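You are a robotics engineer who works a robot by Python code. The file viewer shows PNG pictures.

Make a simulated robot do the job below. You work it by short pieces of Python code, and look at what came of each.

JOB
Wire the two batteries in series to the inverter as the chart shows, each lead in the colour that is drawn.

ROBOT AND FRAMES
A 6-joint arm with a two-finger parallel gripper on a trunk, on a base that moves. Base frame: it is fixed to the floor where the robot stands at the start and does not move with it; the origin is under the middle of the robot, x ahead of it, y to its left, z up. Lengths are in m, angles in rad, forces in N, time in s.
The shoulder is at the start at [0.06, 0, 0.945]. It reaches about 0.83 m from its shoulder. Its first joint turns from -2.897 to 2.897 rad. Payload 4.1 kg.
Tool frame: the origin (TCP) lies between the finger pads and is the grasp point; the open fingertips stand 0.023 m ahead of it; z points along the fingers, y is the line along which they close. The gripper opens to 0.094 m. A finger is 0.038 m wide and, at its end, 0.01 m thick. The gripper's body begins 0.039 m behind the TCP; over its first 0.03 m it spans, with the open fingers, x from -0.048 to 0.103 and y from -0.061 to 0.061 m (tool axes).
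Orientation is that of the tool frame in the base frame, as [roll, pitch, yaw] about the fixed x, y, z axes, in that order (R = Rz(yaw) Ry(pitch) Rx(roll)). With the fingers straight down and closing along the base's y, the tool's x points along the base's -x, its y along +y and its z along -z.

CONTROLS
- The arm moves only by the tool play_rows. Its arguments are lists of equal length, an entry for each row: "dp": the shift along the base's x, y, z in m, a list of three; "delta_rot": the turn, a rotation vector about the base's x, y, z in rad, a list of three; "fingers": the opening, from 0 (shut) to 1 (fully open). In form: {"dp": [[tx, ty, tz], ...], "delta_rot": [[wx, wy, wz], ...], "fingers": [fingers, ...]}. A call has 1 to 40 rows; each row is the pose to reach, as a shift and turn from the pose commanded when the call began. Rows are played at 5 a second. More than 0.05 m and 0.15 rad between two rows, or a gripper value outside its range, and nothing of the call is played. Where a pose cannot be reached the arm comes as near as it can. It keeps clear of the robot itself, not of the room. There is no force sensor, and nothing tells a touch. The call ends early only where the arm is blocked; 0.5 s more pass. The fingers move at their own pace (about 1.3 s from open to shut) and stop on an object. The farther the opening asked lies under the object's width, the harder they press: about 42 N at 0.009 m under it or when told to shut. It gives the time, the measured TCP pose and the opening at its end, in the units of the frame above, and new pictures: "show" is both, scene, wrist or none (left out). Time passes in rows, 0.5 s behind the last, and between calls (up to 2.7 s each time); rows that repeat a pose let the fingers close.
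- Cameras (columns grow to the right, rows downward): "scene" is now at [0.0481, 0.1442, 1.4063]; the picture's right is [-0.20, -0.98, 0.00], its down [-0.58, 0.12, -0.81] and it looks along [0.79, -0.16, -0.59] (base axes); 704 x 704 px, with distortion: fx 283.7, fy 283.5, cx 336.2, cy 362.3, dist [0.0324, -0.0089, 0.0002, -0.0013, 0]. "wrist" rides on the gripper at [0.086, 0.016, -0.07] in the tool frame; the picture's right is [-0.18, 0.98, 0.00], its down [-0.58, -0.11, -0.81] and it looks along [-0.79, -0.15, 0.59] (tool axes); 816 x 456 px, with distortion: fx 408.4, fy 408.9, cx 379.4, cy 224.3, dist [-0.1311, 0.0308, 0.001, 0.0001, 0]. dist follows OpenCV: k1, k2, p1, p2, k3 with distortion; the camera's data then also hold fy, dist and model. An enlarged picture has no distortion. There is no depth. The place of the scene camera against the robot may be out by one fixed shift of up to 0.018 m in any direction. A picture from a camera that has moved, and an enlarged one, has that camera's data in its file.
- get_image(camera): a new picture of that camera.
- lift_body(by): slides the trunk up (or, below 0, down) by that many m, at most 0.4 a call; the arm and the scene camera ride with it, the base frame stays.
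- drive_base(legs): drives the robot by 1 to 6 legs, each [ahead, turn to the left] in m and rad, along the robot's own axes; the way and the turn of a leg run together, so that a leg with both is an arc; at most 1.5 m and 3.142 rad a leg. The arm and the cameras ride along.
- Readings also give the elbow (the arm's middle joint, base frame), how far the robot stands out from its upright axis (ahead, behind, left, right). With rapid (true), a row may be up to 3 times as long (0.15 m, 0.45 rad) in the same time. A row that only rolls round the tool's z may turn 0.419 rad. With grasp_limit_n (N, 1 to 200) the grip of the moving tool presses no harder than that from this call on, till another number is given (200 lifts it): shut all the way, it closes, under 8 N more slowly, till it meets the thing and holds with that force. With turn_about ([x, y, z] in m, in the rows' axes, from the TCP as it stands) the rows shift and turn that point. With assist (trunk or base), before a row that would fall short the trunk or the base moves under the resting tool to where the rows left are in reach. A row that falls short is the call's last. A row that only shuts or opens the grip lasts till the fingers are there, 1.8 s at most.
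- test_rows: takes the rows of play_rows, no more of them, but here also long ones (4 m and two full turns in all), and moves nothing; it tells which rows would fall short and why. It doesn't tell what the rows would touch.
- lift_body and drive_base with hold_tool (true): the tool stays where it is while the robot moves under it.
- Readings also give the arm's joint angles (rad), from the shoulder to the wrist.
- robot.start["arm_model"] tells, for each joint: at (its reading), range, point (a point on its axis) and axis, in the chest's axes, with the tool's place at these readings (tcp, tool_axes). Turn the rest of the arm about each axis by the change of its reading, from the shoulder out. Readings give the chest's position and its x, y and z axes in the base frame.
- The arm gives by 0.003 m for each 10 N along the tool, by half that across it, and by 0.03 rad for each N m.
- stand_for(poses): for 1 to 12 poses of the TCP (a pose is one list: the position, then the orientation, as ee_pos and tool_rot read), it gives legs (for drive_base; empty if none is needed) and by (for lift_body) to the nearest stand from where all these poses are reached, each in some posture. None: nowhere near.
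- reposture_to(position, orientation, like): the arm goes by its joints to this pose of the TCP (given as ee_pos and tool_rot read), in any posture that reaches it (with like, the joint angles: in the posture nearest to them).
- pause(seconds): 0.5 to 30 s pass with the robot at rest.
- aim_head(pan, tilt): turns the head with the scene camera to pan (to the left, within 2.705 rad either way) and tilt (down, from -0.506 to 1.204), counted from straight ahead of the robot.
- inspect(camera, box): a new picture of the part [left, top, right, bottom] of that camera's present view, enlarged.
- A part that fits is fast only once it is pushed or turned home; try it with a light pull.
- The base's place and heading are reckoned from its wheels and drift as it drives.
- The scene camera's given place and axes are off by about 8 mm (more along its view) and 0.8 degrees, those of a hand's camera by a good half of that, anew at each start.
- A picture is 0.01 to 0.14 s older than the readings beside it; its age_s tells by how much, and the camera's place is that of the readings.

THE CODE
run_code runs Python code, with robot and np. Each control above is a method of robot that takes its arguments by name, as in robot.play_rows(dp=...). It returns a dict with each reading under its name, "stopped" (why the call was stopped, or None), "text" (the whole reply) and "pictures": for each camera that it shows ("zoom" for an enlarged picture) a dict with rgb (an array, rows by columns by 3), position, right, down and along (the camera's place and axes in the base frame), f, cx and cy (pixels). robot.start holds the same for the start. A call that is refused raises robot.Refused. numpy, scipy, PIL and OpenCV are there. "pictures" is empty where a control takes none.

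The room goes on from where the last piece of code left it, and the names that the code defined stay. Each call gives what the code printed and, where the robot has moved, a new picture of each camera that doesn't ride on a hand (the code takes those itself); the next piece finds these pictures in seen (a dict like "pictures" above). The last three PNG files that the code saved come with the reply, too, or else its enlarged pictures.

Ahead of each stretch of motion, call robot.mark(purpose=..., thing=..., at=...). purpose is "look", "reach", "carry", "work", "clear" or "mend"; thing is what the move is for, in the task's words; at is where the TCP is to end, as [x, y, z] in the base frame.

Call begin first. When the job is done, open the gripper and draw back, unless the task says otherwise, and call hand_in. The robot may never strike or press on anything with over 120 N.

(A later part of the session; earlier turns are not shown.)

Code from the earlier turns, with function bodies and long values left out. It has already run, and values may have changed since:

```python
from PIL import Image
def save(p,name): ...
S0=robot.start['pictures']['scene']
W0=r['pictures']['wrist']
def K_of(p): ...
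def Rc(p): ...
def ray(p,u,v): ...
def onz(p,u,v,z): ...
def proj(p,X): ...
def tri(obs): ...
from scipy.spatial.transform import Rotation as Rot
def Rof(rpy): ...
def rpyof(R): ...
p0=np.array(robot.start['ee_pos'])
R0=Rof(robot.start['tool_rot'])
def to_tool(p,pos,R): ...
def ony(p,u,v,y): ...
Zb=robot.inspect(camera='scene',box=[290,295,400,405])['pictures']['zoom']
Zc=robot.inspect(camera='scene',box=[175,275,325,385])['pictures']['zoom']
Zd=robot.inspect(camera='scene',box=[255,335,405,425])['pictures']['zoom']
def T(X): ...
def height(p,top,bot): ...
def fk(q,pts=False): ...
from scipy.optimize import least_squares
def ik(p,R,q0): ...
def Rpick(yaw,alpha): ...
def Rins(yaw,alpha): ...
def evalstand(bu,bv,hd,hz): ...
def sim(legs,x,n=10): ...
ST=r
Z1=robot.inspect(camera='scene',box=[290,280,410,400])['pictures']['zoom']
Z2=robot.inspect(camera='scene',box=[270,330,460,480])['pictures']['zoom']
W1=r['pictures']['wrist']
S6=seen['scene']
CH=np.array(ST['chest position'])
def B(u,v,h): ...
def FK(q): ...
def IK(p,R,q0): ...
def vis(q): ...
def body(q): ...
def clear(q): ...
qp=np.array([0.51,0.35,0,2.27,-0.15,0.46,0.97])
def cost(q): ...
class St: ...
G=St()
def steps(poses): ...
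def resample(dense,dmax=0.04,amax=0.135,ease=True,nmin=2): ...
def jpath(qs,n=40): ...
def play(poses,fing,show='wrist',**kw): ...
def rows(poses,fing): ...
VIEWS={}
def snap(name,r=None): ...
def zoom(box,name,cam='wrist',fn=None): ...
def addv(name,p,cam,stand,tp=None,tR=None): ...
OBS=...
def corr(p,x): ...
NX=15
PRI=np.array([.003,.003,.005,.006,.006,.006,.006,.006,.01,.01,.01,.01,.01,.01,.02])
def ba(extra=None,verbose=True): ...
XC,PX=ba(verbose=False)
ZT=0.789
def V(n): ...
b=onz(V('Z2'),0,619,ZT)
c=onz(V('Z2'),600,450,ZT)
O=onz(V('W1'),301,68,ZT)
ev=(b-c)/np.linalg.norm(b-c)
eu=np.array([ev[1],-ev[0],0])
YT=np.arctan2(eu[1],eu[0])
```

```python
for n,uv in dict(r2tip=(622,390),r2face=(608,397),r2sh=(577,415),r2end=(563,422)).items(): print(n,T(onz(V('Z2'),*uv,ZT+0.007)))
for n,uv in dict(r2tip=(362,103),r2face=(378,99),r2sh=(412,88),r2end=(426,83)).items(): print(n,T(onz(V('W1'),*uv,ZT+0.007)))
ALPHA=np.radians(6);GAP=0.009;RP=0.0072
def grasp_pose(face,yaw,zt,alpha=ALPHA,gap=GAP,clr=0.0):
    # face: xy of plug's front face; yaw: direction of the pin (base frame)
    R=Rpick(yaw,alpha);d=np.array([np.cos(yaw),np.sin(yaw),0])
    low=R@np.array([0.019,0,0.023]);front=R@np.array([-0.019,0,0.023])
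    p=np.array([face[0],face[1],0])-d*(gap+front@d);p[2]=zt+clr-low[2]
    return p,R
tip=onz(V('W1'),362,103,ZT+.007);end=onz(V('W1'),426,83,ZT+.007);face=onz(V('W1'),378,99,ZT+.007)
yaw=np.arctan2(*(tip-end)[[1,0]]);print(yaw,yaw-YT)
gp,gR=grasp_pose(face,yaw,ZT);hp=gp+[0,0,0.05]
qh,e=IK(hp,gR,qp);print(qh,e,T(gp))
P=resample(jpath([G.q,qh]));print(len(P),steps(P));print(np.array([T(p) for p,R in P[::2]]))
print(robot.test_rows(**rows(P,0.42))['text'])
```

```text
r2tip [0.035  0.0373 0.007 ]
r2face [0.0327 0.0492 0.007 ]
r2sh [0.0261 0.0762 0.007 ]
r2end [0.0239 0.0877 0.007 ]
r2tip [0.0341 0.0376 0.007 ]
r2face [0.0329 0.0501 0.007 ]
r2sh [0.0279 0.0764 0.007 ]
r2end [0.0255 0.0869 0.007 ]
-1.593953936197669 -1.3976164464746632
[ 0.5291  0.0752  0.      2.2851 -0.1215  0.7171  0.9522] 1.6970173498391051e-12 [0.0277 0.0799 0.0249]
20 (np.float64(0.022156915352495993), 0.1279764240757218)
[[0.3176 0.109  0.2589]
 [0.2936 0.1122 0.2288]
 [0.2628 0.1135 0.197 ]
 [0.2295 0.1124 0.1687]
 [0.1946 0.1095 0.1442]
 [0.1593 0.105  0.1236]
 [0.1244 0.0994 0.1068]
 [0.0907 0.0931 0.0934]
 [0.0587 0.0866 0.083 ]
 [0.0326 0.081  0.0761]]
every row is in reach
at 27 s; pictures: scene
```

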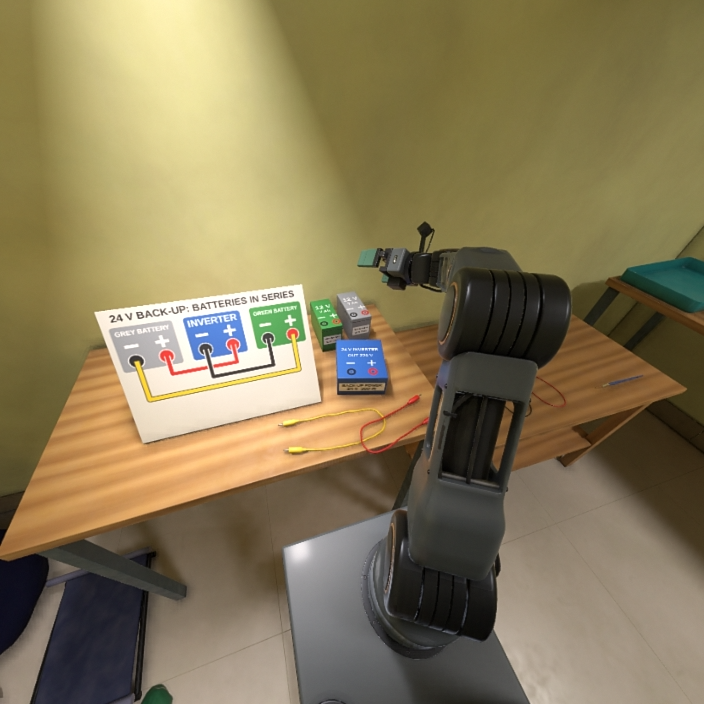

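```python
def boxpts(x,y,z,n=4):
    g=np.array(np.meshgrid(np.linspace(*x,n),np.linspace(*y,n),np.linspace(*z,n))).reshape(3,-1).T;return g
def hand_pts(op):
    h=op/2
    F=np.r_[boxpts((-.019,.019),(h,h+.01),(0.005,.023)),boxpts((-.019,.019),(-h-.01,-h),(0.005,.023)),boxpts((-.019,.019),(h,h+.016),(-.039,.005)),boxpts((-.019,.019),(-h-.016,-h),(-.039,.005))]
    H=np.r_[boxpts((-.033,.033),(-.061,.061),(-.085,-.039),5),boxpts((-.048,-.03),(-.028,.028),(-.09,-.039)),boxpts((.065,.11),(-.008,.04),(-.1,-.055))]
    a=np.linspace(0,2*np.pi,12,endpoint=False)
    C=np.array([[.046*np.cos(t),.046*np.sin(t),z] for t in a for z in(-.09,-.11,-.13,-.15)])
    return F,np.r_[H,C]
def dbox(P,c,yaw,half):
    Rz=Rot.from_euler('z',yaw).as_matrix();L=np.abs((P-c)@Rz)-half
    return np.linalg.norm(np.maximum(L,0),axis=1)+np.minimum(L.max(1),0)
def Tn(X): return np.stack([(X-O)@eu,(X-O)@ev,X[:,2]-ZT],1)
BOX={'inv':([0.2235,0.175,0.035],-0.29,[0.071,0.063,0.035]),'green':([0.413,0.2205,0.046],0,[0.073,0.032,0.046]),'grey':([0.433,0.124,0.046],0,[0.073,0.032,0.046]),'wall':([0.665,0.4,0.3],0,[0.1,2,1]),'foot':([0.252,0.512,0.0],0,[0.095,0.21,0.004])}
def dscene(P):
    D={k:dbox(P,np.array(c),y,np.array(h)) for k,(c,y,h) in BOX.items()}
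    a=np.array([0.157,0.0]);d=np.array([0.148,0.262]);s=np.clip((P[:,[0,2]]-a)@d/(d@d),0,1)
    D['chart']=np.hypot(np.linalg.norm(P[:,[0,2]]-a-s[:,None]*d,axis=1),np.maximum(0,np.maximum(0.303-P[:,1],P[:,1]-0.725)))
    D['table']=dbox(P,np.array([0.273,0.462,-0.015]),0,np.array([0.273,0.462,0.015]))
    return D
def check(poses,op=0.04,q=None,extra=None,quiet=False):
    q=G.q.copy() if q is None else q;F,H=hand_pts(op);out={};Q=[];emax=0
    if extra is not None: F=np.r_[F,extra]
    for i,(p,R) in enumerate(poses):
        q,e=IK(p,R,q);Q.append(q);emax=max(emax,e);_,_,J=FK(q)
        arm=np.array([J[3]*(1-s)+J[4]*s for s in np.linspace(0,1,14)])
        for nm,Pw,rad in(('fing',p+F@R.T,0),('hand',p+H@R.T,0),('arm',arm,0.055)):
            for k,d in dscene(Tn(Pw)).items():
                m=d.min()-rad
                if m<out.get((nm,k),(9,))[0]: out[(nm,k)]=(m,i)
    Q=np.array(Q)
    if not quiet:
        print('rows',len(poses),'step',np.round(steps(poses),3),'ikerr',round(emax,4),'maxdq',np.abs(np.diff(np.r_[[G.q],Q],axis=0)).max(0).round(2),'qmin',Q.min(0).round(2),'qmax',Q.max(0).round(2))
        print({k:(round(v[0]*1000),v[1]) for k,v in sorted(out.items(),key=lambda a:a[1][0]) if v[0]<0.05})
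    return Q,out
def bump(dense,vec):
    n=len(dense);return [(p+np.array(vec)*np.sin(np.pi*i/(n-1)),R) for i,(p,R) in enumerate(dense)]
D=bump(jpath([G.q,qh]),[0,0,0.03]);D[0]=(G.p,G.R)
P=resample(D);check(P)
```

```text
rows 20 step [0.021 0.128] ikerr 0.0 maxdq [0.   0.03 0.   0.05 0.1  0.03 0.07] qmin [ 0.5   0.08  0.    1.55 -0.12  0.72  0.95] qmax [0.53 0.44 0.   2.29 1.43 0.95 1.98]
{('fing', 'inv'): (41, 14)}
at 27 s; pictures: none, as the robot has not moved
```

```python
def snap(name,fn=None):
    p=dict(robot.get_image(camera='wrist')['pictures']['wrist']);p['tp']=np.array(G.last['ee_pos']);p['tR']=Rof(G.last['tool_rot']);p['cam']='wrist';p['stand']=G.stand;VIEWS[name]=p
    if fn: save(p,fn)
    return p
def zoom(box,name,fn=None,cam='wrist'):
    p=dict(robot.inspect(camera=cam,box=[int(b) for b in box])['pictures']['zoom']);p['tp']=np.array(G.last['ee_pos']);p['tR']=Rof(G.last['tool_rot']);p['cam']=cam;p['stand']=G.stand;VIEWS[name]=p
    if fn: save(p,fn)
    return p
G.stand=1
robot.mark(purpose='reach',thing='red lead, near plug',at=gp.tolist())
r=play(P,list(np.linspace(0.9,0.42,8))+[0.42]*(len(P)-8),show='none')
snap('W3','a.png')
zoom([270,30,560,200],'W3a','b.png')
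```

```text
t 31.9 stopped None T [0.0283 0.0807 0.0752] err mm [0.8 0.6 0.3] rot [-0.001 -0.001  0.003] open 0.0394 q [ 0.53  0.07  0.    2.28 -0.12  0.72  0.95] chest [0.3814, 0.1593, 0.9448]
at 32 s; pictures: scene, a.png, b.png
```

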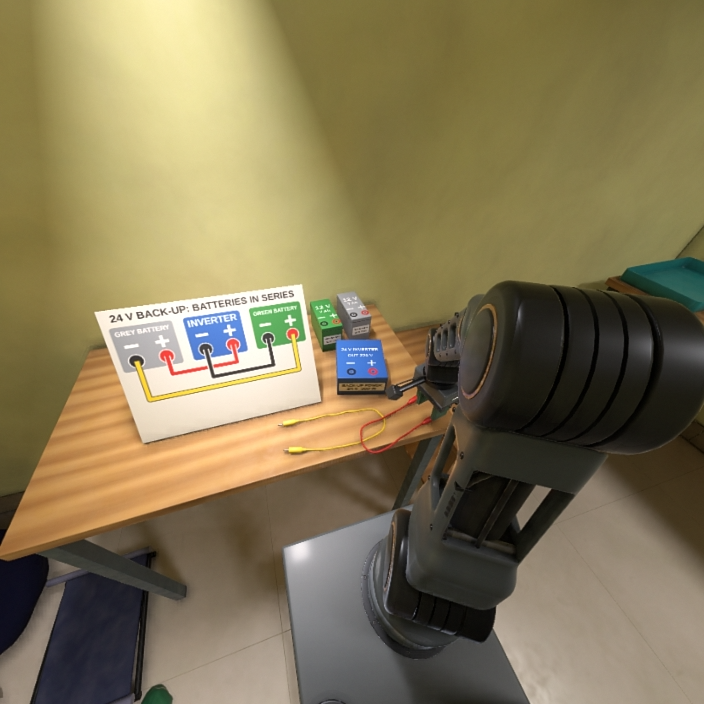

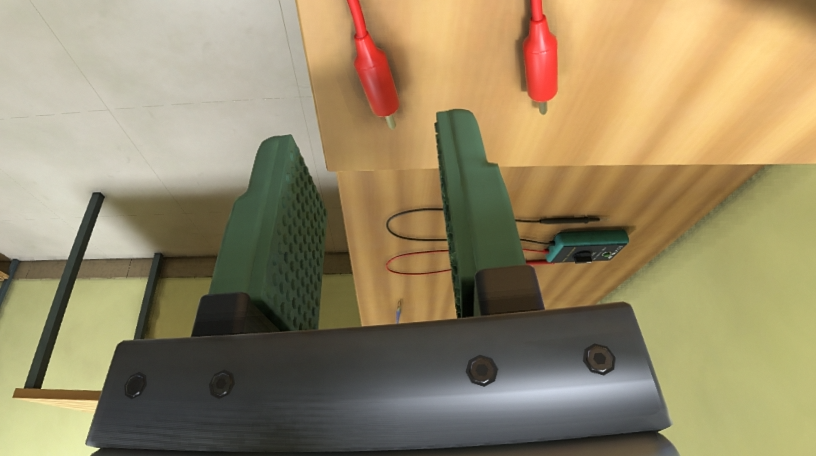

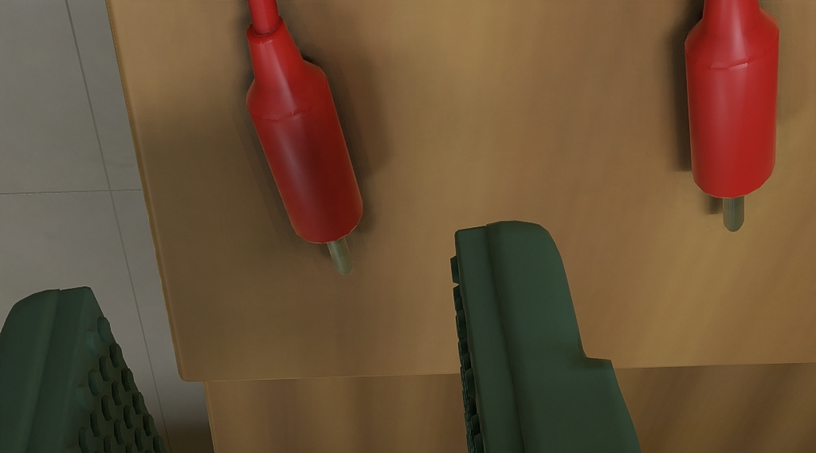

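```python
zoom([180,120,400,340],'W3b','a.png')
zoom([400,95,600,325],'W3c','b.png')
im=Image.fromarray(W1['rgb']).crop((80,80,720,370)).resize((1920,870),Image.LANCZOS);im.save('c.png')
```

```text
at 32 s; pictures: a.png, b.png, c.png
```

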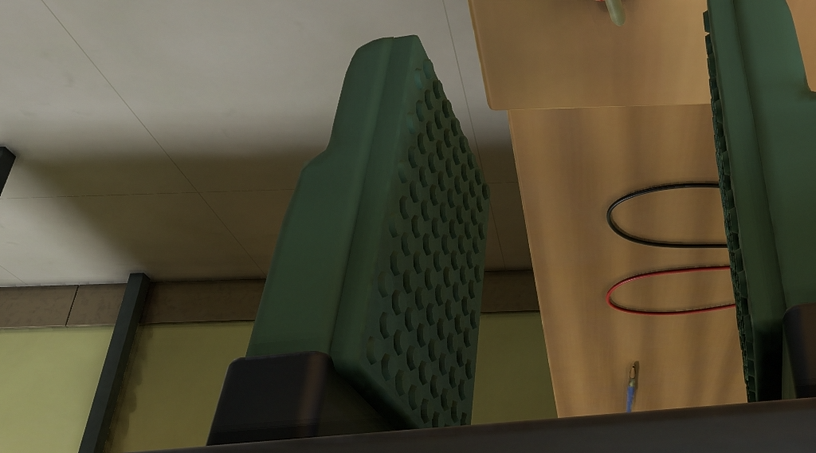

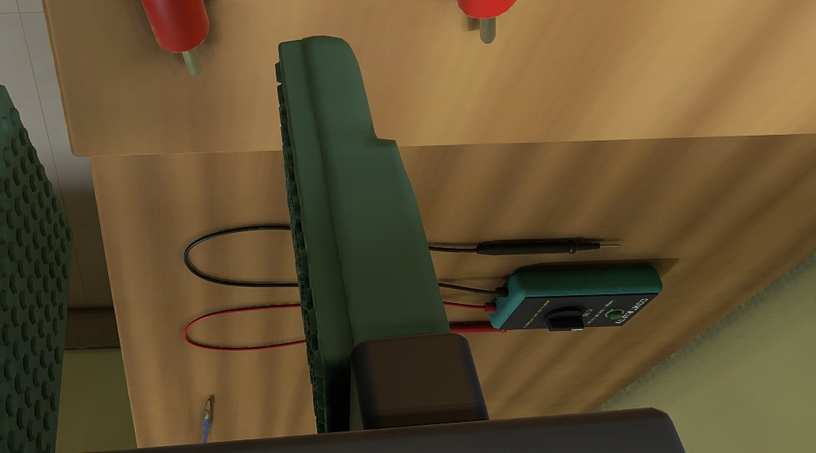

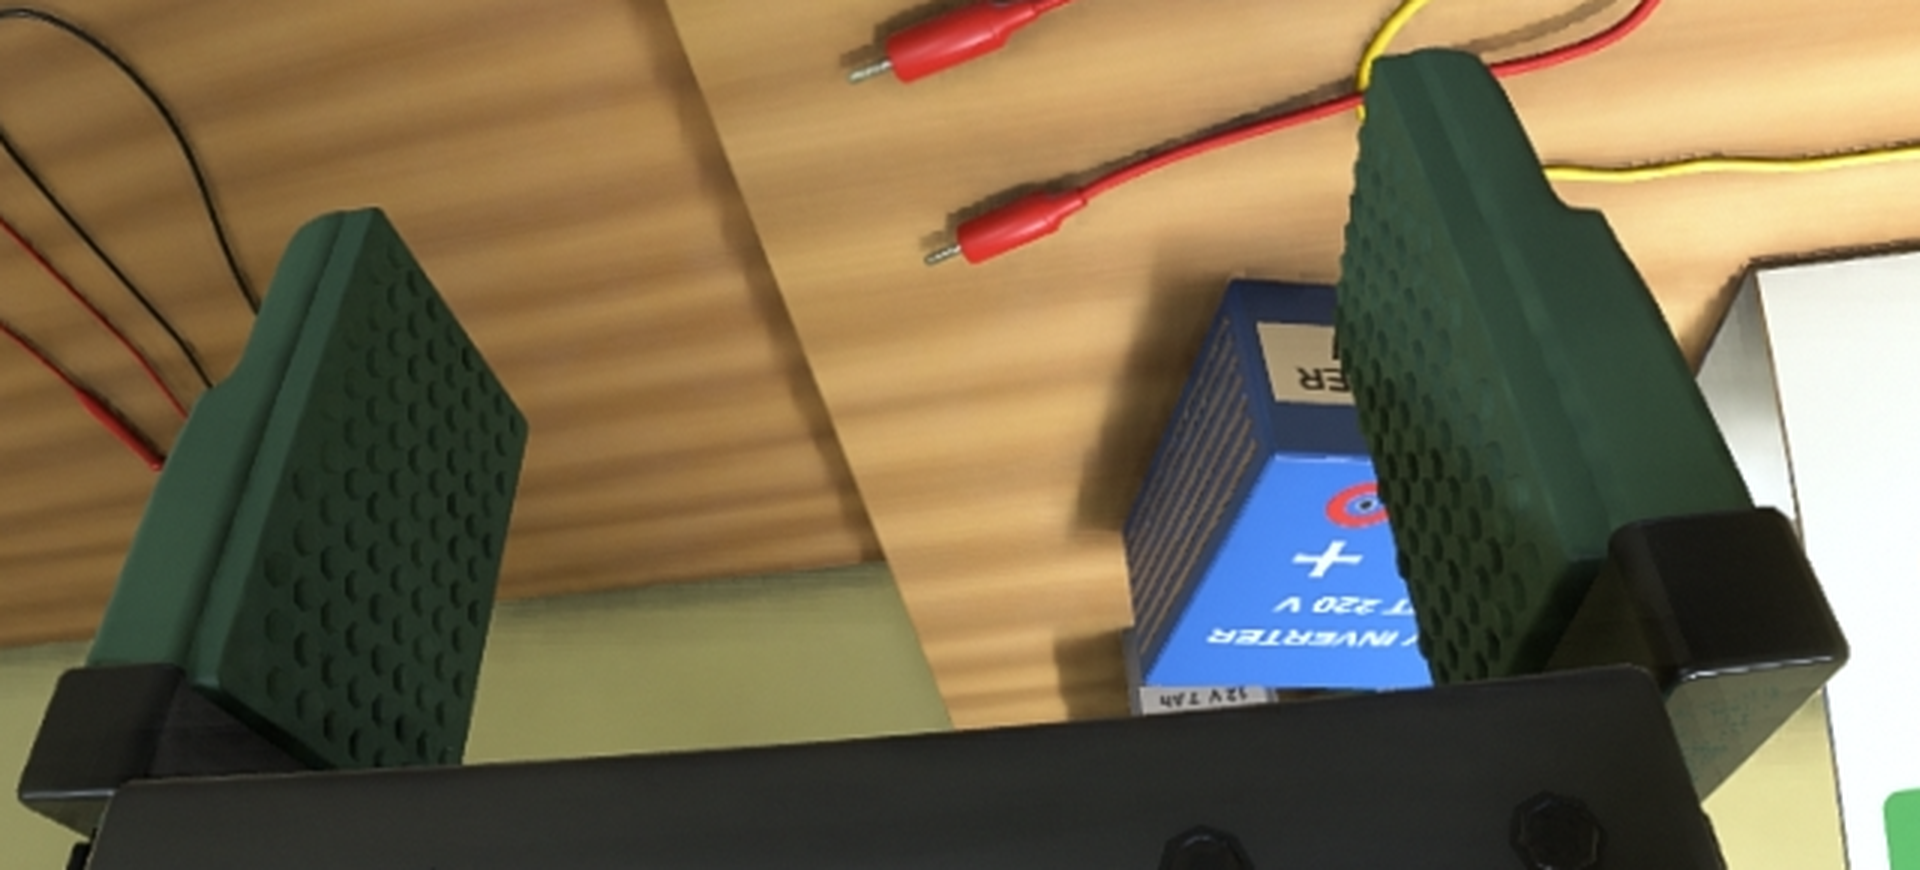

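```python
def c3(X,Y): return (80+(X+.5)/3-.5,80+(Y+.5)/3-.5)
OBS['r2tip']=[('Zd',610,427),('Z2',622,390),('W1',*c3(849,77)),('W0',475,288),('W3a',345,273)]
OBS['r1tip']=[('Zd',585,362),('Z2',561,316),('W1',*c3(925,262)),('W0',471,309),('W3a',733.5,229)]
OBS['ip']=[('Zb',350,391),('Z1',486,537),('W1',*c3(1365,504))]
OBS['ifr0']=[('Zb',402,524),('Z1',558,673),('W1',*c3(1233,281))]
OBS['ifr']=[('Zb',405,422),('Z1',573,575),('W1',*c3(1274,456))]
OBS['ibr']=[('Zb',463,287),('Z1',531,351),('W1',*c3(1143,684))]
OBS['tfr']=[('Zd',674,472),('W1',301,68),('W3a',184,381)]
FOBS={'tip':[('W1',-1,.094,*c3(378,209)),('W1',1,.094,*c3(1377,57)),('W3b',-1,.0394,417,36),('W3c',1,.0394,280,43)],
'step':[('W1',-1,.094,*c3(201,393)),('W1',1,.094,*c3(1601,211)),('W3b',-1,.0394,303,168),('W3c',1,.0394,396,141)],
'co':[('W1',-1,.094,*c3(63,670)),('W1',1,.094,*c3(1780,508)),('W3b',-1,.0394,233,361),('W3c',1,.0394,464,335)],
'ci':[('W1',-1,.094,*c3(181,665)),('W1',1,.094,*c3(1615,526)),('W3b',-1,.0394,328,353),('W3c',1,.0394,354,344)],
'far':[('W1',-1,.094,*c3(528,425)),('W3b',-1,.0394,489,192)],
'b1':[('W3',-1,0,135,384.5),('W3',1,0,599,359)],'b2':[('W3',-1,0,221,383),('W3',1,0,482,370)]}
F0={'tip':[.018,.0005,.022],'step':[.018,.015,.005],'co':[.019,.015,-.03],'ci':[.019,.004,-.03],'far':[-.0175,.0005,.0215],'b1':[.03,.045,-.045],'b2':[.03,.025,-.045]}
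FS={'tip':[.001,.0007,.001],'far':[.002,.0007,.0015]}
GROUPS=[['nm','np','gp','gm'],['im','ip','ibl','ifr','ibr'],['r2tip','r1tip','y1tip','y2tip']]
def ba(verbose=True,only=None):
    names=list(OBS);fn=list(FOBS)
    X0=np.array([tri([(corr(VIEWS[v],XC),u,w) for v,u,w in OBS[n]])[0] for n in names]);nf=3*len(fn)
    def f(z):
        x=z[:NX];Fz=z[NX:NX+nf].reshape(-1,3);X=z[NX+nf:].reshape(-1,3);C={};out=[x/PRI]
        def cam(v):
            if v not in C: C[v]=corr(VIEWS[v],x)
            return C[v]
        for n,P in zip(names,X):
            for v,u,w in OBS[n]:
                c=cam(v);sig=np.hypot(0.8,c['f']*0.001+c['f']*0.0003/np.linalg.norm(P-c['position']))
                out.append((proj(c,P)[0]-[u,w])/sig)
        for n,a in zip(fn,Fz):
            out.append((a-F0[n])/FS.get(n,[.02]*3))
            for v,sg,op,u,w in FOBS[n]:
                c=cam(v);P=c['tp']+c['tR']@np.array([a[0],sg*(op/2+a[1]),a[2]])
                out.append((proj(c,P)[0]-[u,w])/(c['f']*0.003))
        D=dict(zip(names,X))
        for g in GROUPS:
            zz=np.array([D[n][2] for n in g if n in D]);out.append((zz-zz.mean())/0.0006)
        return np.concatenate(out)
    s=least_squares(f,np.r_[XC,np.array([F0[n] for n in fn]).ravel(),X0.ravel()],loss='soft_l1',f_scale=2,x_scale=0.003)
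    cov=np.linalg.pinv(s.jac.T@s.jac);sd=np.sqrt(np.diag(cov))
    x=s.x[:NX];X=dict(zip(names,s.x[NX+nf:].reshape(-1,3)))
    if verbose:
        print('cost',round(s.cost,1),'x',x,'sd',sd[:NX]);print(dict(zip(fn,s.x[NX:NX+nf].reshape(-1,3))))
        for i,n in enumerate(names):
            if only is None or n in only: print(n,T(X[n]),'sd',(sd[NX+nf+3*i:NX+nf+3*i+3]*1000).round(1),[ (v,np.round(proj(corr(VIEWS[v],x),X[n])[0]-[u,w],1).tolist()) for v,u,w in OBS[n]])
    return x,X
XC,PX=ba()
```

```text
cost 98.7 x [-0.0001 -0.0054 -0.0014 -0.0027  0.0079  0.0023 -0.0012  0.0082 -0.0062
  0.0138 -0.0061 -0.0188  0.0034  0.0074  0.0002] sd [0.0003 0.001  0.0009 0.0024 0.002  0.0021 0.0033 0.0029 0.003  0.0036
 0.0041 0.0033 0.0019 0.0018 0.0034]
{'tip': array([0.0177, 0.001 , 0.0217]), 'step': array([ 0.0178,  0.0133, -0.0002]), 'co': array([ 0.019 ,  0.0149, -0.0286]), 'ci': array([ 0.0186,  0.0042, -0.0283]), 'far': array([-0.0183,  0.0006,  0.0209]), 'b1': array([ 0.0249,  0.0396, -0.0499]), 'b2': array([ 0.0248,  0.0218, -0.0498])}
nm [0.3685 0.2438 0.0876] sd [1.5 1.2 1.7] [('Zb', [-0.3, -0.8]), ('Z1', [0.2, 0.3]), ('W2b', [0.1, 0.0])]
np [0.3691 0.2063 0.0876] sd [1.5 1.1 1.8] [('Zb', [-1.0, -0.3]), ('Z1', [0.5, 0.3]), ('W2b', [0.2, -0.1])]
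gp [0.3896 0.1084 0.0876] sd [1.6 0.6 1.8] [('Zb', [-1.4, -1.0]), ('Z1', [-0.6, 0.1]), ('W2b', [0.7, 0.3])]
gm [0.388  0.1457 0.0875] sd [2.6 1.4 1.8] [('Zb', [-0.5, -0.7]), ('Z1', [0.4, 0.2])]
im [0.1845 0.22   0.0623] sd [1.8 1.2 1.7] [('Zb', [0.6, 0.2]), ('Z1', [-0.5, 0.1])]
ip [0.1696 0.1663 0.0623] sd [1.6 0.9 1.6] [('Zb', [-0.0, 0.2]), ('Z1', [-0.3, 0.4]), ('W1', [-0.1, 0.2])]
ibl [0.3153 0.2211 0.0623] sd [1.2 1.1 1.6] [('Zb', [2.6, -1.1]), ('Z1', [0.0, 2.0]), ('W2b', [-0.9, -0.4])]
ifr0 [ 0.1362  0.1368 -0.0026] sd [2.1 1.  2.6] [('Zb', [-0.7, 0.7]), ('Z1', [0.4, -0.7]), ('W1', [-0.0, -0.0])]
foot [ 0.3502  0.3083 -0.0045] sd [1.7 1.7 2.5] [('Zc', [-0.2, -0.2]), ('W2b', [0.1, 0.1])]
chbr [ 0.16    0.308  -0.0047] sd [2.1 1.2 2.4] [('Zc', [-0.5, 0.3]), ('Z2', [0.3, -0.6]), ('W1', [0.0, -0.2])]
chtr [0.3093 0.3091 0.2583] sd [5.6 2.  3.1] [('Zc', [0.0, -0.0]), ('Z1', [-0.0, 0.0])]
r2tip [ 0.0379  0.0365 -0.0007] sd [0.5 0.8 1.6] [('Zd', [0.1, 0.6]), ('Z2', [-0.5, -0.0]), ('W1', [-0.6, 0.5]), ('W0', [0.3, 0.0]), ('W3a', [-0.3, -0.5])]
r1tip [ 0.1077  0.0451 -0.0009] sd [0.7 1.  1.6] [('Zd', [1.0, 0.6]), ('Z2', [-0.6, -0.8]), ('W1', [0.5, -0.7]), ('W0', [0.3, 0.1]), ('W3a', [0.1, 0.9])]
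y1tip [ 0.1192  0.4281 -0.0007] sd [1.6 1.6 1.7] [('Zd', [-0.7, -0.3]), ('Z2', [0.1, 0.9]), ('W1', [-0.3, 0.2])]
y2tip [ 0.0502  0.426  -0.0008] sd [1.8 1.8 1.7] [('Zd', [0.7, -0.9]), ('Z2', [-0.3, 0.6])]
tfr [ 0.0029 -0.0024 -0.0072] sd [0.8 1.  1.6] [('Zd', [0.4, -0.6]), ('W1', [-0.8, 3.5]), ('W3a', [-2.4, -2.9])]
tbr [ 0.559  -0.0011 -0.0098] sd [7.9 4.6 5.8] [('Zd', [0.2, -0.4]), ('Z1', [-0.2, 0.4])]
ifr [0.1389 0.1377 0.0623] sd [1.5 0.8 1.6] [('Zb', [-0.0, 2.9]), ('Z1', [0.6, -1.0]), ('W1', [0.3, 0.5])]
ibr [0.282  0.0975 0.0624] sd [2.1 1.1 1.7] [('Zb', [0.9, -0.6]), ('Z1', [-0.0, -0.4]), ('W1', [0.3, -0.6])]
at 32 s; pictures: none, as the robot has not moved
```

```python
ZT=0.7815;O=np.array([*PX['tfr'][:2],ZT])
def setboxes():
    ib=(T(PX['ibl'])+T(PX['ifr']))/2;BOX['inv']=([ib[0],ib[1],.035],-0.27,[.0745,.0645,.035])
    g=(T(PX['nm'])+T(PX['np']))/2;BOX['green']=([g[0]+.051,g[1],.0475],0,[.0755,.0325,.0475])
    g=(T(PX['gm'])+T(PX['gp']))/2;BOX['grey']=([g[0]+.051,g[1],.0475],0,[.0755,.0325,.0475])
setboxes()
zp=ZT+0.007
tip=onz(V('W3a'),345,273,zp);end=onz(V('W3a'),265,26,zp)
d=(tip-end);L=np.linalg.norm(d);d/=L;yaw=np.arctan2(d[1],d[0]);print(T(tip),T(end),L,yaw)
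for a,b in [((250,107),(329,88)),((291,228),(362,208))]: print('dia',np.linalg.norm(onz(V('W3a'),*a,zp)-onz(V('W3a'),*b,zp)))
print('pin',np.linalg.norm(onz(V('Z2'),48,521,zp)-onz(V('Z2'),70,520,zp)),'body',np.linalg.norm(onz(V('Z2'),118,520,zp)-onz(V('Z2'),70,520,zp)),'dia',np.linalg.norm(onz(V('Z2'),90,510,zp)-onz(V('Z2'),90,531,zp)))
PIN=0.013
face=tip-d*PIN
gp,gR=grasp_pose(face,yaw,ZT,clr=0.0005)
def line(a,b,n=20):
    from scipy.spatial.transform import Slerp
    sl=Slerp([0,1],Rot.from_matrix([a[1],b[1]]));return [(a[0]+(b[0]-a[0])*t,sl(t).as_matrix()) for t in np.linspace(0,1,n)]
def smooth(a,b,n):
    from scipy.spatial.transform import Slerp
    sl=Slerp([0,1],Rot.from_matrix([a[1],b[1]]));ts=0.5-0.5*np.cos(np.pi*np.arange(1,n+1)/n)
    return [(a[0]+(b[0]-a[0])*t,sl(min(t,1)).as_matrix()) for t in ts]
off=G.mp-G.p;print(off,T(gp))
P=smooth((G.p,G.R),(gp-off,gR),7);check(P)
r=play(P,0.33,show='none');snap('W4','a.png');zoom([270,60,520,280],'W4a','b.png')
```

```text
[0.0351 0.0391 0.007 ] [0.0223 0.0896 0.007 ] 0.05207647953626879 -1.5194527425662954
dia 0.012587533310954625
dia 0.013081285671536902
pin 0.013390943479293368 body 0.029383643677738155 dia 0.013976160572891163
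[0.0008 0.0006 0.0003] [0.0244 0.0811 0.0254]
rows 7 step [0.013 0.017] ikerr 0.0 maxdq [0.   0.03 0.   0.01 0.01 0.04 0.01] qmin [ 0.53  0.08  0.    2.29 -0.15  0.52  0.9 ] qmax [ 0.54  0.22  0.    2.33 -0.12  0.71  0.95]
{('fing', 'table'): (0, 6)}
t 33.6 stopped None T [0.0258 0.0803 0.025 ] err mm [ 2.  -0.4 -0. ] rot [0.003 0.002 0.001] open 0.0315 q [ 0.54  0.22  0.    2.32 -0.15  0.53  0.9 ] chest [0.3814, 0.1592, 0.9448]
at 34 s; pictures: scene, a.png, b.png
```

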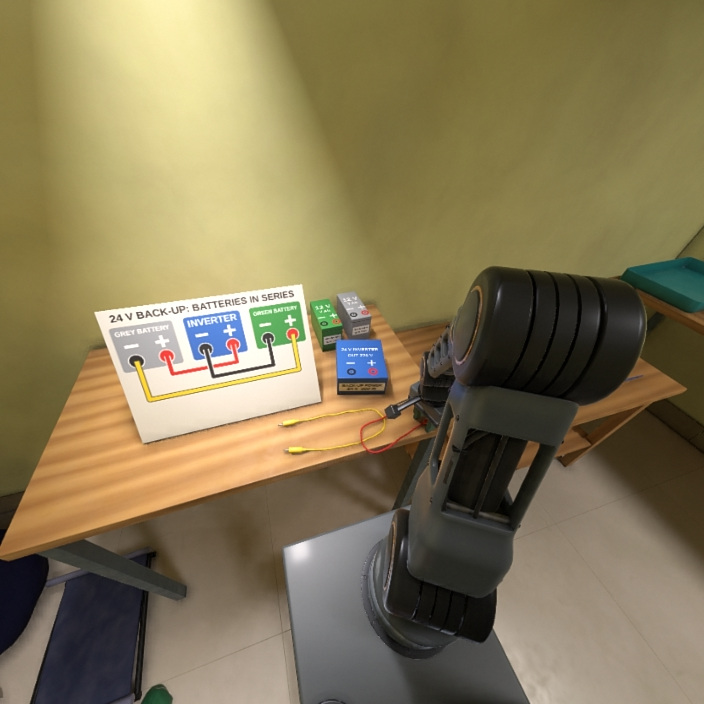

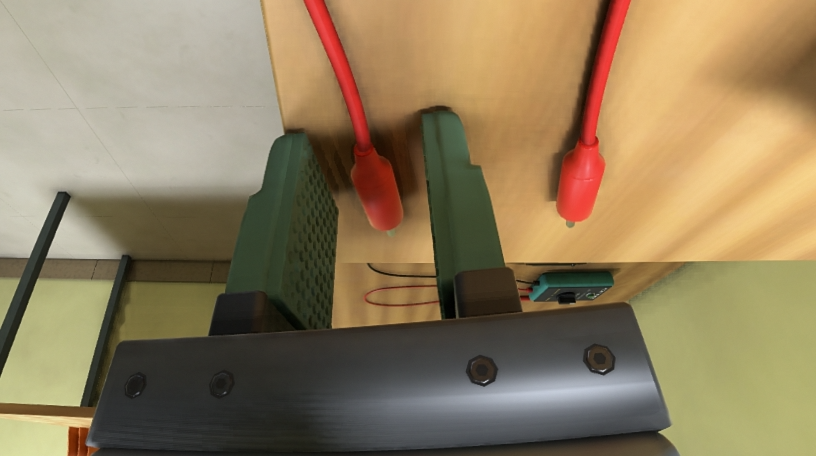

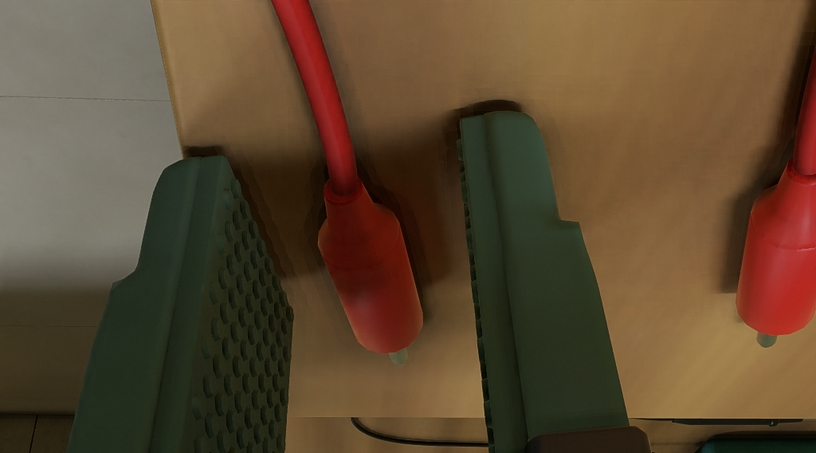

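```python
OBS['r2tip'].append(('W4a',400.5,360));OBS['r1tip'].append(('W4a',766,344))
OBS['r2end']=[('W3a',265,24),('W4a',343.5,187),('W1',426,82.5),('Z2',565,421)]
GROUPS[2].append('r2end')
XC,PX=ba(only=['r2tip','r1tip','r2end','gp'])
def intool(X): return G.mR.T@(X-G.mp)
print(intool(PX['r2tip']),intool(PX['r2end']))
```

```text
cost 104.6 x [-0.0002 -0.0051 -0.0023  0.0006  0.0072  0.0008 -0.0016  0.0095 -0.0096
  0.0144 -0.0067 -0.0185  0.0026  0.0063  0.0014] sd [0.0003 0.001  0.0007 0.0019 0.0019 0.002  0.0032 0.0028 0.0024 0.0035
 0.004  0.0032 0.0018 0.0017 0.0033]
{'tip': array([0.0181, 0.0011, 0.0215]), 'step': array([ 0.0184,  0.0134, -0.0006]), 'co': array([ 0.0194,  0.015 , -0.029 ]), 'ci': array([ 0.019 ,  0.0043, -0.0288]), 'far': array([-0.0179,  0.0007,  0.0207]), 'b1': array([ 0.0251,  0.0398, -0.0504]), 'b2': array([ 0.025 ,  0.022 , -0.0503])}
gp [0.3878 0.1109 0.0942] sd [1.4 0.6 1.8] [('Zb', [-1.0, -0.9]), ('Z1', [-0.5, 0.1]), ('W2b', [0.5, 0.2])]
r2tip [0.0345 0.0384 0.0052] sd [0.4 0.7 1.1] [('Zd', [0.3, 0.9]), ('Z2', [-0.2, -0.4]), ('W1', [-0.8, 0.1]), ('W0', [0.4, 0.1]), ('W3a', [-2.6, -1.9]), ('W4a', [2.4, 1.2])]
r1tip [0.1052 0.047  0.0049] sd [0.5 0.8 1.1] [('Zd', [1.3, 0.4]), ('Z2', [-0.6, -1.5]), ('W1', [0.2, -0.5]), ('W0', [0.2, 0.5]), ('W3a', [-2.5, 0.1]), ('W4a', [1.7, 0.3])]
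r2end [0.0217 0.0894 0.0053] sd [0.4 0.6 1.2] [('W3a', [-2.3, 0.5]), ('W4a', [5.0, 0.8]), ('W1', [-0.2, -1.2]), ('Z2', [-0.8, 1.7])]
[-0.0405 -0.0019  0.0241] [ 0.0118 -0.0017  0.0186]
at 34 s; pictures: none, as the robot has not moved
```

```python
p1=G.p+G.mR[:,1]*-0.0016+[0,0,-0.002]
r=play([(p1,G.R),(p1,G.R),(p1,G.R)],[0.25,0.0,0.0],show='none');snap('W5','a.png');zoom([300,90,460,260],'W5a','b.png')
```

```text
t 34.7 stopped None T [0.0235 0.0779 0.0239] err mm [ 0.8 -2.2  0.9] rot [ 0.002  0.002 -0.002] open 0.0106 q [ 0.55  0.22  0.    2.33 -0.15  0.52  0.9 ] chest [0.3814, 0.1593, 0.9448]
at 35 s; pictures: scene, a.png, b.png
```

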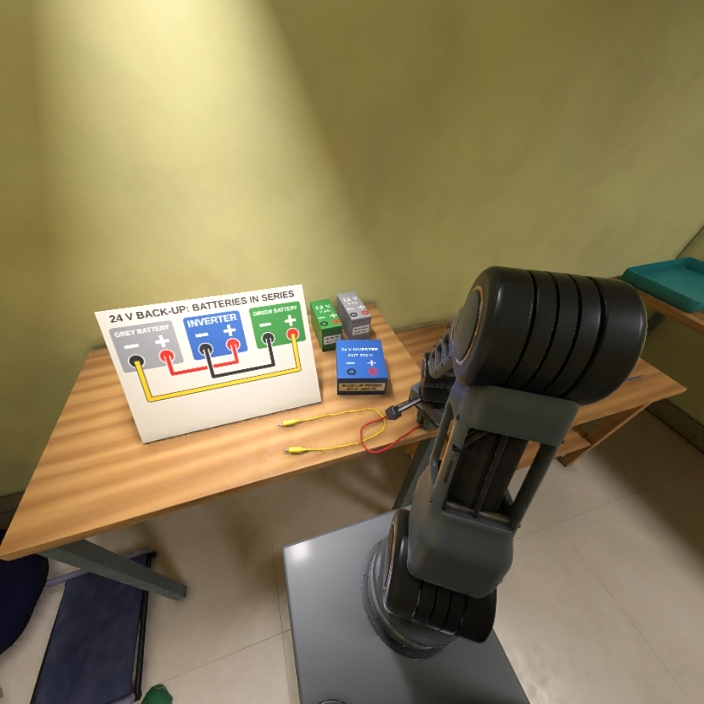

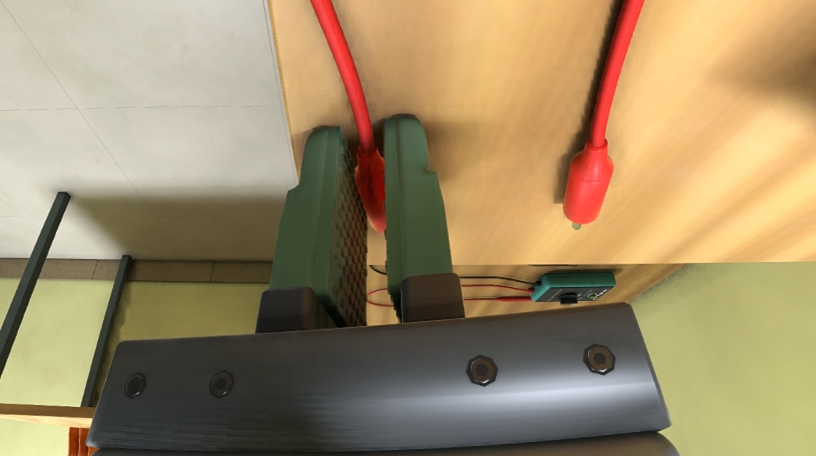

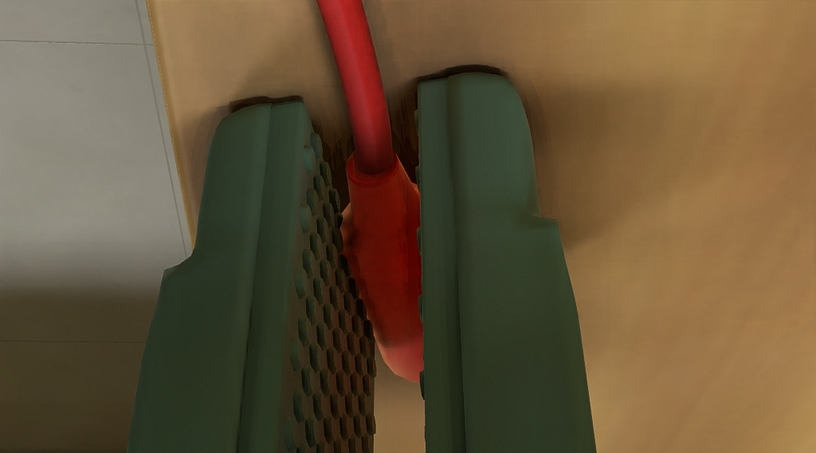

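```python
cord=[(563,422),(530,444),(490,472),(455,497),(420,520),(385,528),(357,517),(340,490),(337,455),(346,433),(380,417),(420,401),(470,372),(512,347)]
cp=np.array([onz(V('Z2'),*c,ZT+.003) for c in cord]);print('red len',np.linalg.norm(np.diff(cp,axis=0),axis=1).sum());R1END=cp[-1]
cord=[(107,411),(180,398),(260,386),(330,374),(380,369),(415,390),(427,425),(410,455),(350,487),(280,505),(200,516),(133,518)]
cp=np.array([onz(V('Z2'),*c,ZT+.003) for c in cord]);print('yellow len',np.linalg.norm(np.diff(cp,axis=0),axis=1).sum())
TIP=np.array([-0.0405,0,0.0230]);DIR=np.array([-np.cos(ALPHA),0,np.sin(ALPHA)])
def ins_pose(sock,yawT,h,tip=None,alpha=None):
    tip=TIP if tip is None else tip
    R=Rins(YT+np.radians(yawT),ALPHA if alpha is None else alpha);return np.array(sock)+[0,0,h]-R@tip,R
HEAD=np.array(V('Z1')['position'])
def headvis(p,R,op=0.0106,pt=None):
    pt=TIP if pt is None else pt
    d=R.T@(HEAD-p)-pt;d/=np.linalg.norm(d);X=pt+np.linspace(0.002,0.25,200)[:,None]*d
    bx=[((0,op/2+.007,-.008),(.019,.007,.031)),((0,-op/2-.007,-.008),(.019,.007,.031)),((0,0,-.062),(.033,.058,.023))]
    return [round(1000*dbox(X,np.array(c),0,np.array(h)).min(),1) for c,h in bx]
for yw in (15,25,30,35,45):
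    p,R=ins_pose(PX['gp'],yw,0.0);q,e=IK(p,R,[0.4,0.9,0,1.5,2.2,0.9,0.5]);print(yw,q.round(2),round(e,4),headvis(p,R))
    pp,R=ins_pose(PX['gp'],yw,-0.013);print({k:round(v[0]*1000) for k,v in check([(pp,R)],op=0.011,q=q,quiet=True)[1].items() if v[0]<0.03})
hp,hR=ins_pose(PX['gp'],35,0.02);qh,e=IK(hp,hR,[0.4,0.9,0,1.5,2.2,0.9,0.5])
ql,e=IK(G.p+[0,0,0.05],G.R,G.q)
def spline_q(qs,n=80):
    from scipy.interpolate import PchipInterpolator,BPoly
    c=np.array(qs)[:,None,:];bp=BPoly(c,[0,1]);return [FK(bp(t))[:2] for t in np.linspace(0,1,n)]
def fix(D,a,b):
    n=len(D);e0=a[0]-D[0][0];e1=b[0]-D[-1][0];w0=Rot.from_matrix(a[1]@D[0][1].T).as_rotvec();w1=Rot.from_matrix(b[1]@D[-1][1].T).as_rotvec()
    return [(p+e0*(1-t)+e1*t,Rot.from_rotvec(w0*(1-t)+w1*t).as_matrix()@R) for (p,R),t in zip(D,np.linspace(0,1,n))]
qa,_=IK(G.p+[0,0,0.12],G.R,G.q);qb,_=IK(hp+[0,0,0.05]-hR[:,2]*0.03,hR,qh)
D=fix(spline_q([G.q,qa,qb,qh]),(G.p,G.R),(hp,hR));P=resample(D,dmax=0.03);check(P,op=0.011,extra=[TIP])
for i,(p,R) in enumerate(P): print(i,T(p+R@TIP).round(3),(R[:,2]@np.stack([eu,ev,[0,0,1]],1)).round(2),round(np.linalg.norm(p+R@[0.012,0,0.018]-R1END),3),headvis(p,R))
```

```text
red len 0.3735052323867102
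yellow len 0.45890950559173294
15 [0.42 0.74 0.   1.62 2.22 0.91 0.6 ] 0.0 [np.float64(19.1), np.float64(2.0), np.float64(-7.1)]
{('fing', 'grey'): 8, ('hand', 'inv'): 15}
25 [0.46 0.8  0.   1.5  1.98 1.02 0.76] 0.0 [np.float64(20.0), np.float64(4.3), np.float64(4.1)]
{('fing', 'grey'): 8, ('hand', 'inv'): 17}
30 [0.48 0.84 0.   1.43 1.87 1.08 0.82] 0.0 [np.float64(20.2), np.float64(5.1), np.float64(11.1)]
{('fing', 'grey'): 8, ('hand', 'inv'): 22}
35 [0.5  0.88 0.   1.35 1.78 1.15 0.89] 0.0 [np.float64(20.4), np.float64(5.8), np.float64(18.1)]
{('fing', 'grey'): 8, ('hand', 'inv'): 28}
45 [0.52 0.99 0.   1.15 1.62 1.29 1.01] 0.0 [np.float64(20.7), np.float64(6.6), np.float64(31.7)]
{('fing', 'grey'): 8, ('hand', 'inv'): 29}
rows 18 step [0.027 0.126] ikerr 0.0 maxdq [0.01 0.07 0.   0.07 0.13 0.09 0.01] qmin [ 0.5   0.17  0.    1.35 -0.14  0.55  0.88] qmax [0.54 0.85 0.   2.32 1.76 1.14 0.95]
{('fing', 'table'): (8, 0), ('fing', 'grey'): (19, 17), ('fing', 'inv'): (23, 5), ('hand', 'grey'): (38, 17)}
0 [0.034 0.038 0.014] [ 0.03 -0.1  -0.99] 0.069 [np.float64(15.7), np.float64(-3.7), np.float64(-22.8)]
1 [0.041 0.037 0.032] [ 0.03 -0.08 -1.  ] 0.066 [np.float64(16.0), np.float64(-3.2), np.float64(-21.3)]
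2 [0.057 0.043 0.049] [ 0.06 -0.01 -1.  ] 0.063 [np.float64(16.6), np.float64(-2.4), np.float64(-18.3)]
3 [0.075 0.05  0.057] [ 0.1   0.07 -0.99] 0.066 [np.float64(17.1), np.float64(-1.8), np.float64(-15.5)]
4 [0.095 0.059 0.064] [ 0.14  0.15 -0.98] 0.076 [np.float64(17.6), np.float64(-0.9), np.float64(-11.8)]
5 [0.116 0.068 0.069] [ 0.2   0.23 -0.95] 0.093 [np.float64(18.0), np.float64(-0.5), np.float64(-8.3)]
6 [0.139 0.077 0.074] [ 0.26  0.31 -0.92] 0.114 [np.float64(18.4), np.float64(0.2), np.float64(-5.1)]
7 [0.163 0.085 0.08 ] [ 0.32  0.38 -0.87] 0.138 [np.float64(18.8), np.float64(1.1), np.float64(-2.1)]
8 [0.188 0.093 0.086] [ 0.38  0.44 -0.81] 0.163 [np.float64(19.1), np.float64(2.0), np.float64(0.7)]
9 [0.213 0.1   0.092] [ 0.45  0.5  -0.74] 0.189 [np.float64(19.4), np.float64(2.8), np.float64(4.1)]
10 [0.239 0.106 0.099] [ 0.51  0.54 -0.67] 0.215 [np.float64(19.7), np.float64(3.6), np.float64(7.3)]
11 [0.264 0.11  0.106] [ 0.57  0.58 -0.58] 0.241 [np.float64(20.0), np.float64(4.3), np.float64(10.1)]
12 [0.29  0.112 0.114] [ 0.63  0.6  -0.49] 0.265 [np.float64(20.2), np.float64(5.0), np.float64(12.6)]
13 [0.315 0.113 0.12 ] [ 0.69  0.61 -0.39] 0.288 [np.float64(20.4), np.float64(5.6), np.float64(14.8)]
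14 [0.339 0.112 0.125] [ 0.74  0.61 -0.29] 0.309 [np.float64(20.5), np.float64(6.1), np.float64(16.6)]
15 [0.363 0.11  0.127] [ 0.78  0.6  -0.19] 0.328 [np.float64(20.6), np.float64(6.4), np.float64(18.0)]
16 [0.382 0.109 0.122] [ 0.81  0.58 -0.12] 0.34 [np.float64(20.6), np.float64(6.5), np.float64(18.6)]
17 [0.388 0.111 0.114] [ 0.81  0.57 -0.1 ] 0.341 [np.float64(20.6), np.float64(6.3), np.float64(18.2)]
at 35 s; pictures: none, as the robot has not moved
```

```python
hp,hR=ins_pose(PX['gp'],50,0.016);qh,e=IK(hp,hR,[0.4,0.9,0,1.5,2.2,0.9,0.5]);print(qh,e)
qa,_=IK(G.p+[0,0,0.13]-ev*0.02,G.R,G.q);qb,_=IK(hp+[0,0,0.05]-eu*0.05-ev*0.02,hR,qh)
D=fix(spline_q([G.q,qa,qb,qh]),(G.p,G.R),(hp,hR));P=resample(D,dmax=0.025,amax=0.11);check(P,op=0.011,extra=[TIP])
print(np.array([T(p+R@TIP) for p,R in P[::2]]).round(3))
t=robot.test_rows(**rows(P,0.0))['text'];print(t)
if t.startswith('every'):
    robot.mark(purpose='carry',thing='red lead plug to grey battery +',at=ins_pose(PX['gp'],50,-0.013)[0].tolist())
    r=play(P,0.0,show='none');snap('W6','a.png');zoom([250,130,530,320],'W6a','b.png')
    c=proj(V('S6'),PX['gp'])[0];zoom([c[0]-45,c[1]-60,c[0]+72,c[1]+57],'S6a','c.png','scene')
```

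```text
[0.5236 1.0228 0.     1.0296 1.5551 1.3726 1.1001] 1.3457068097684159e-09
rows 20 step [0.024 0.109] ikerr 0.0 maxdq [0.02 0.08 0.   0.09 0.1  0.1  0.02] qmin [ 0.52  0.18  0.    1.03 -0.14  0.54  0.87] qmax [0.58 1.02 0.   2.32 1.56 1.38 1.1 ]
{('fing', 'table'): (6, 0), ('fing', 'grey'): (15, 19), ('hand', 'grey'): (38, 19), ('fing', 'inv'): (38, 7)}
[[0.034 0.036 0.013]
 [0.051 0.03  0.047]
 [0.081 0.037 0.064]
 [0.119 0.049 0.074]
 [0.16  0.063 0.083]
 [0.205 0.076 0.093]
 [0.251 0.087 0.104]
 [0.296 0.095 0.115]
 [0.341 0.101 0.122]
 [0.382 0.108 0.116]]
every row is in reach
t 39.1 stopped None T [0.3763 0.0975 0.1535] err mm [0.6 0.7 0.6] rot [ 0.004 -0.     0.002] open 0.0106 q [0.52 1.02 0.   1.03 1.56 1.38 1.1 ] chest [0.3816, 0.1591, 0.9448]
at 40 s; pictures: scene, a.png, b.png, c.png
```

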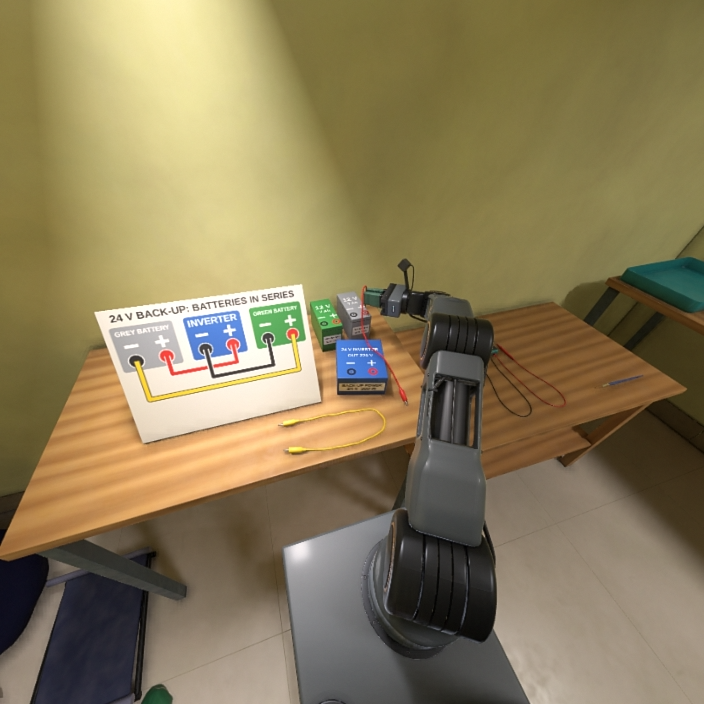

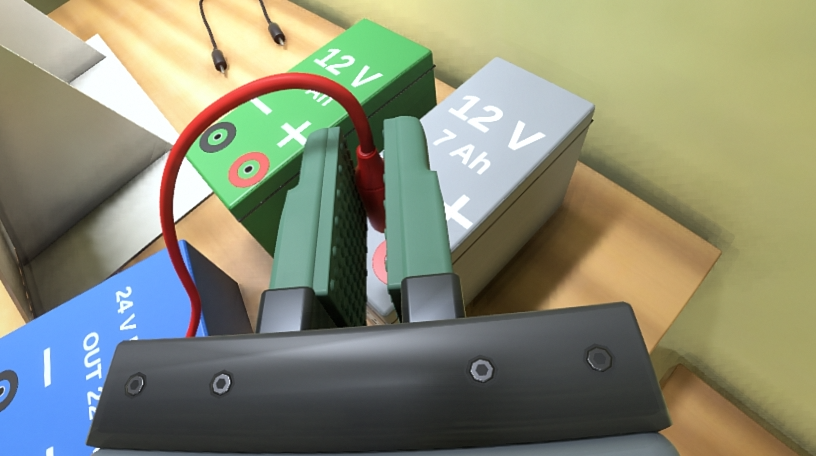

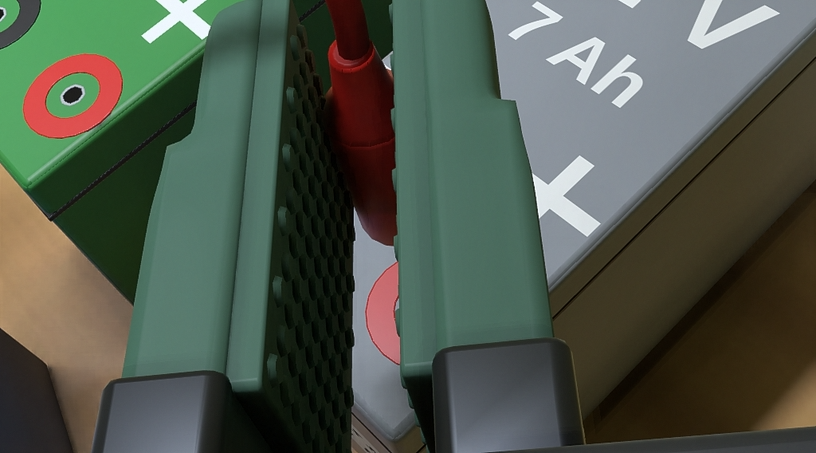

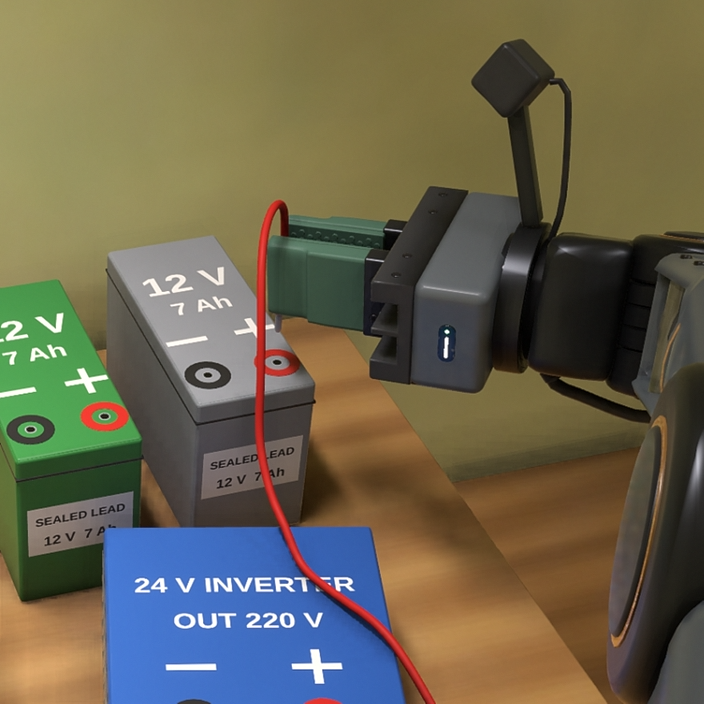

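```python
zoom([c[0]-22,c[1]-32,c[0]+28,c[1]+18],'S6b','a.png','scene')
zoom([150,10,450,215],'W6b','b.png')
zoom([330,40,630,320],'W6c','c.png')
print(VIEWS['S6b']['f'],VIEWS['S6a']['f'])
```

```text
3999.3 1711.1
at 40 s; pictures: a.png, b.png, c.png
```

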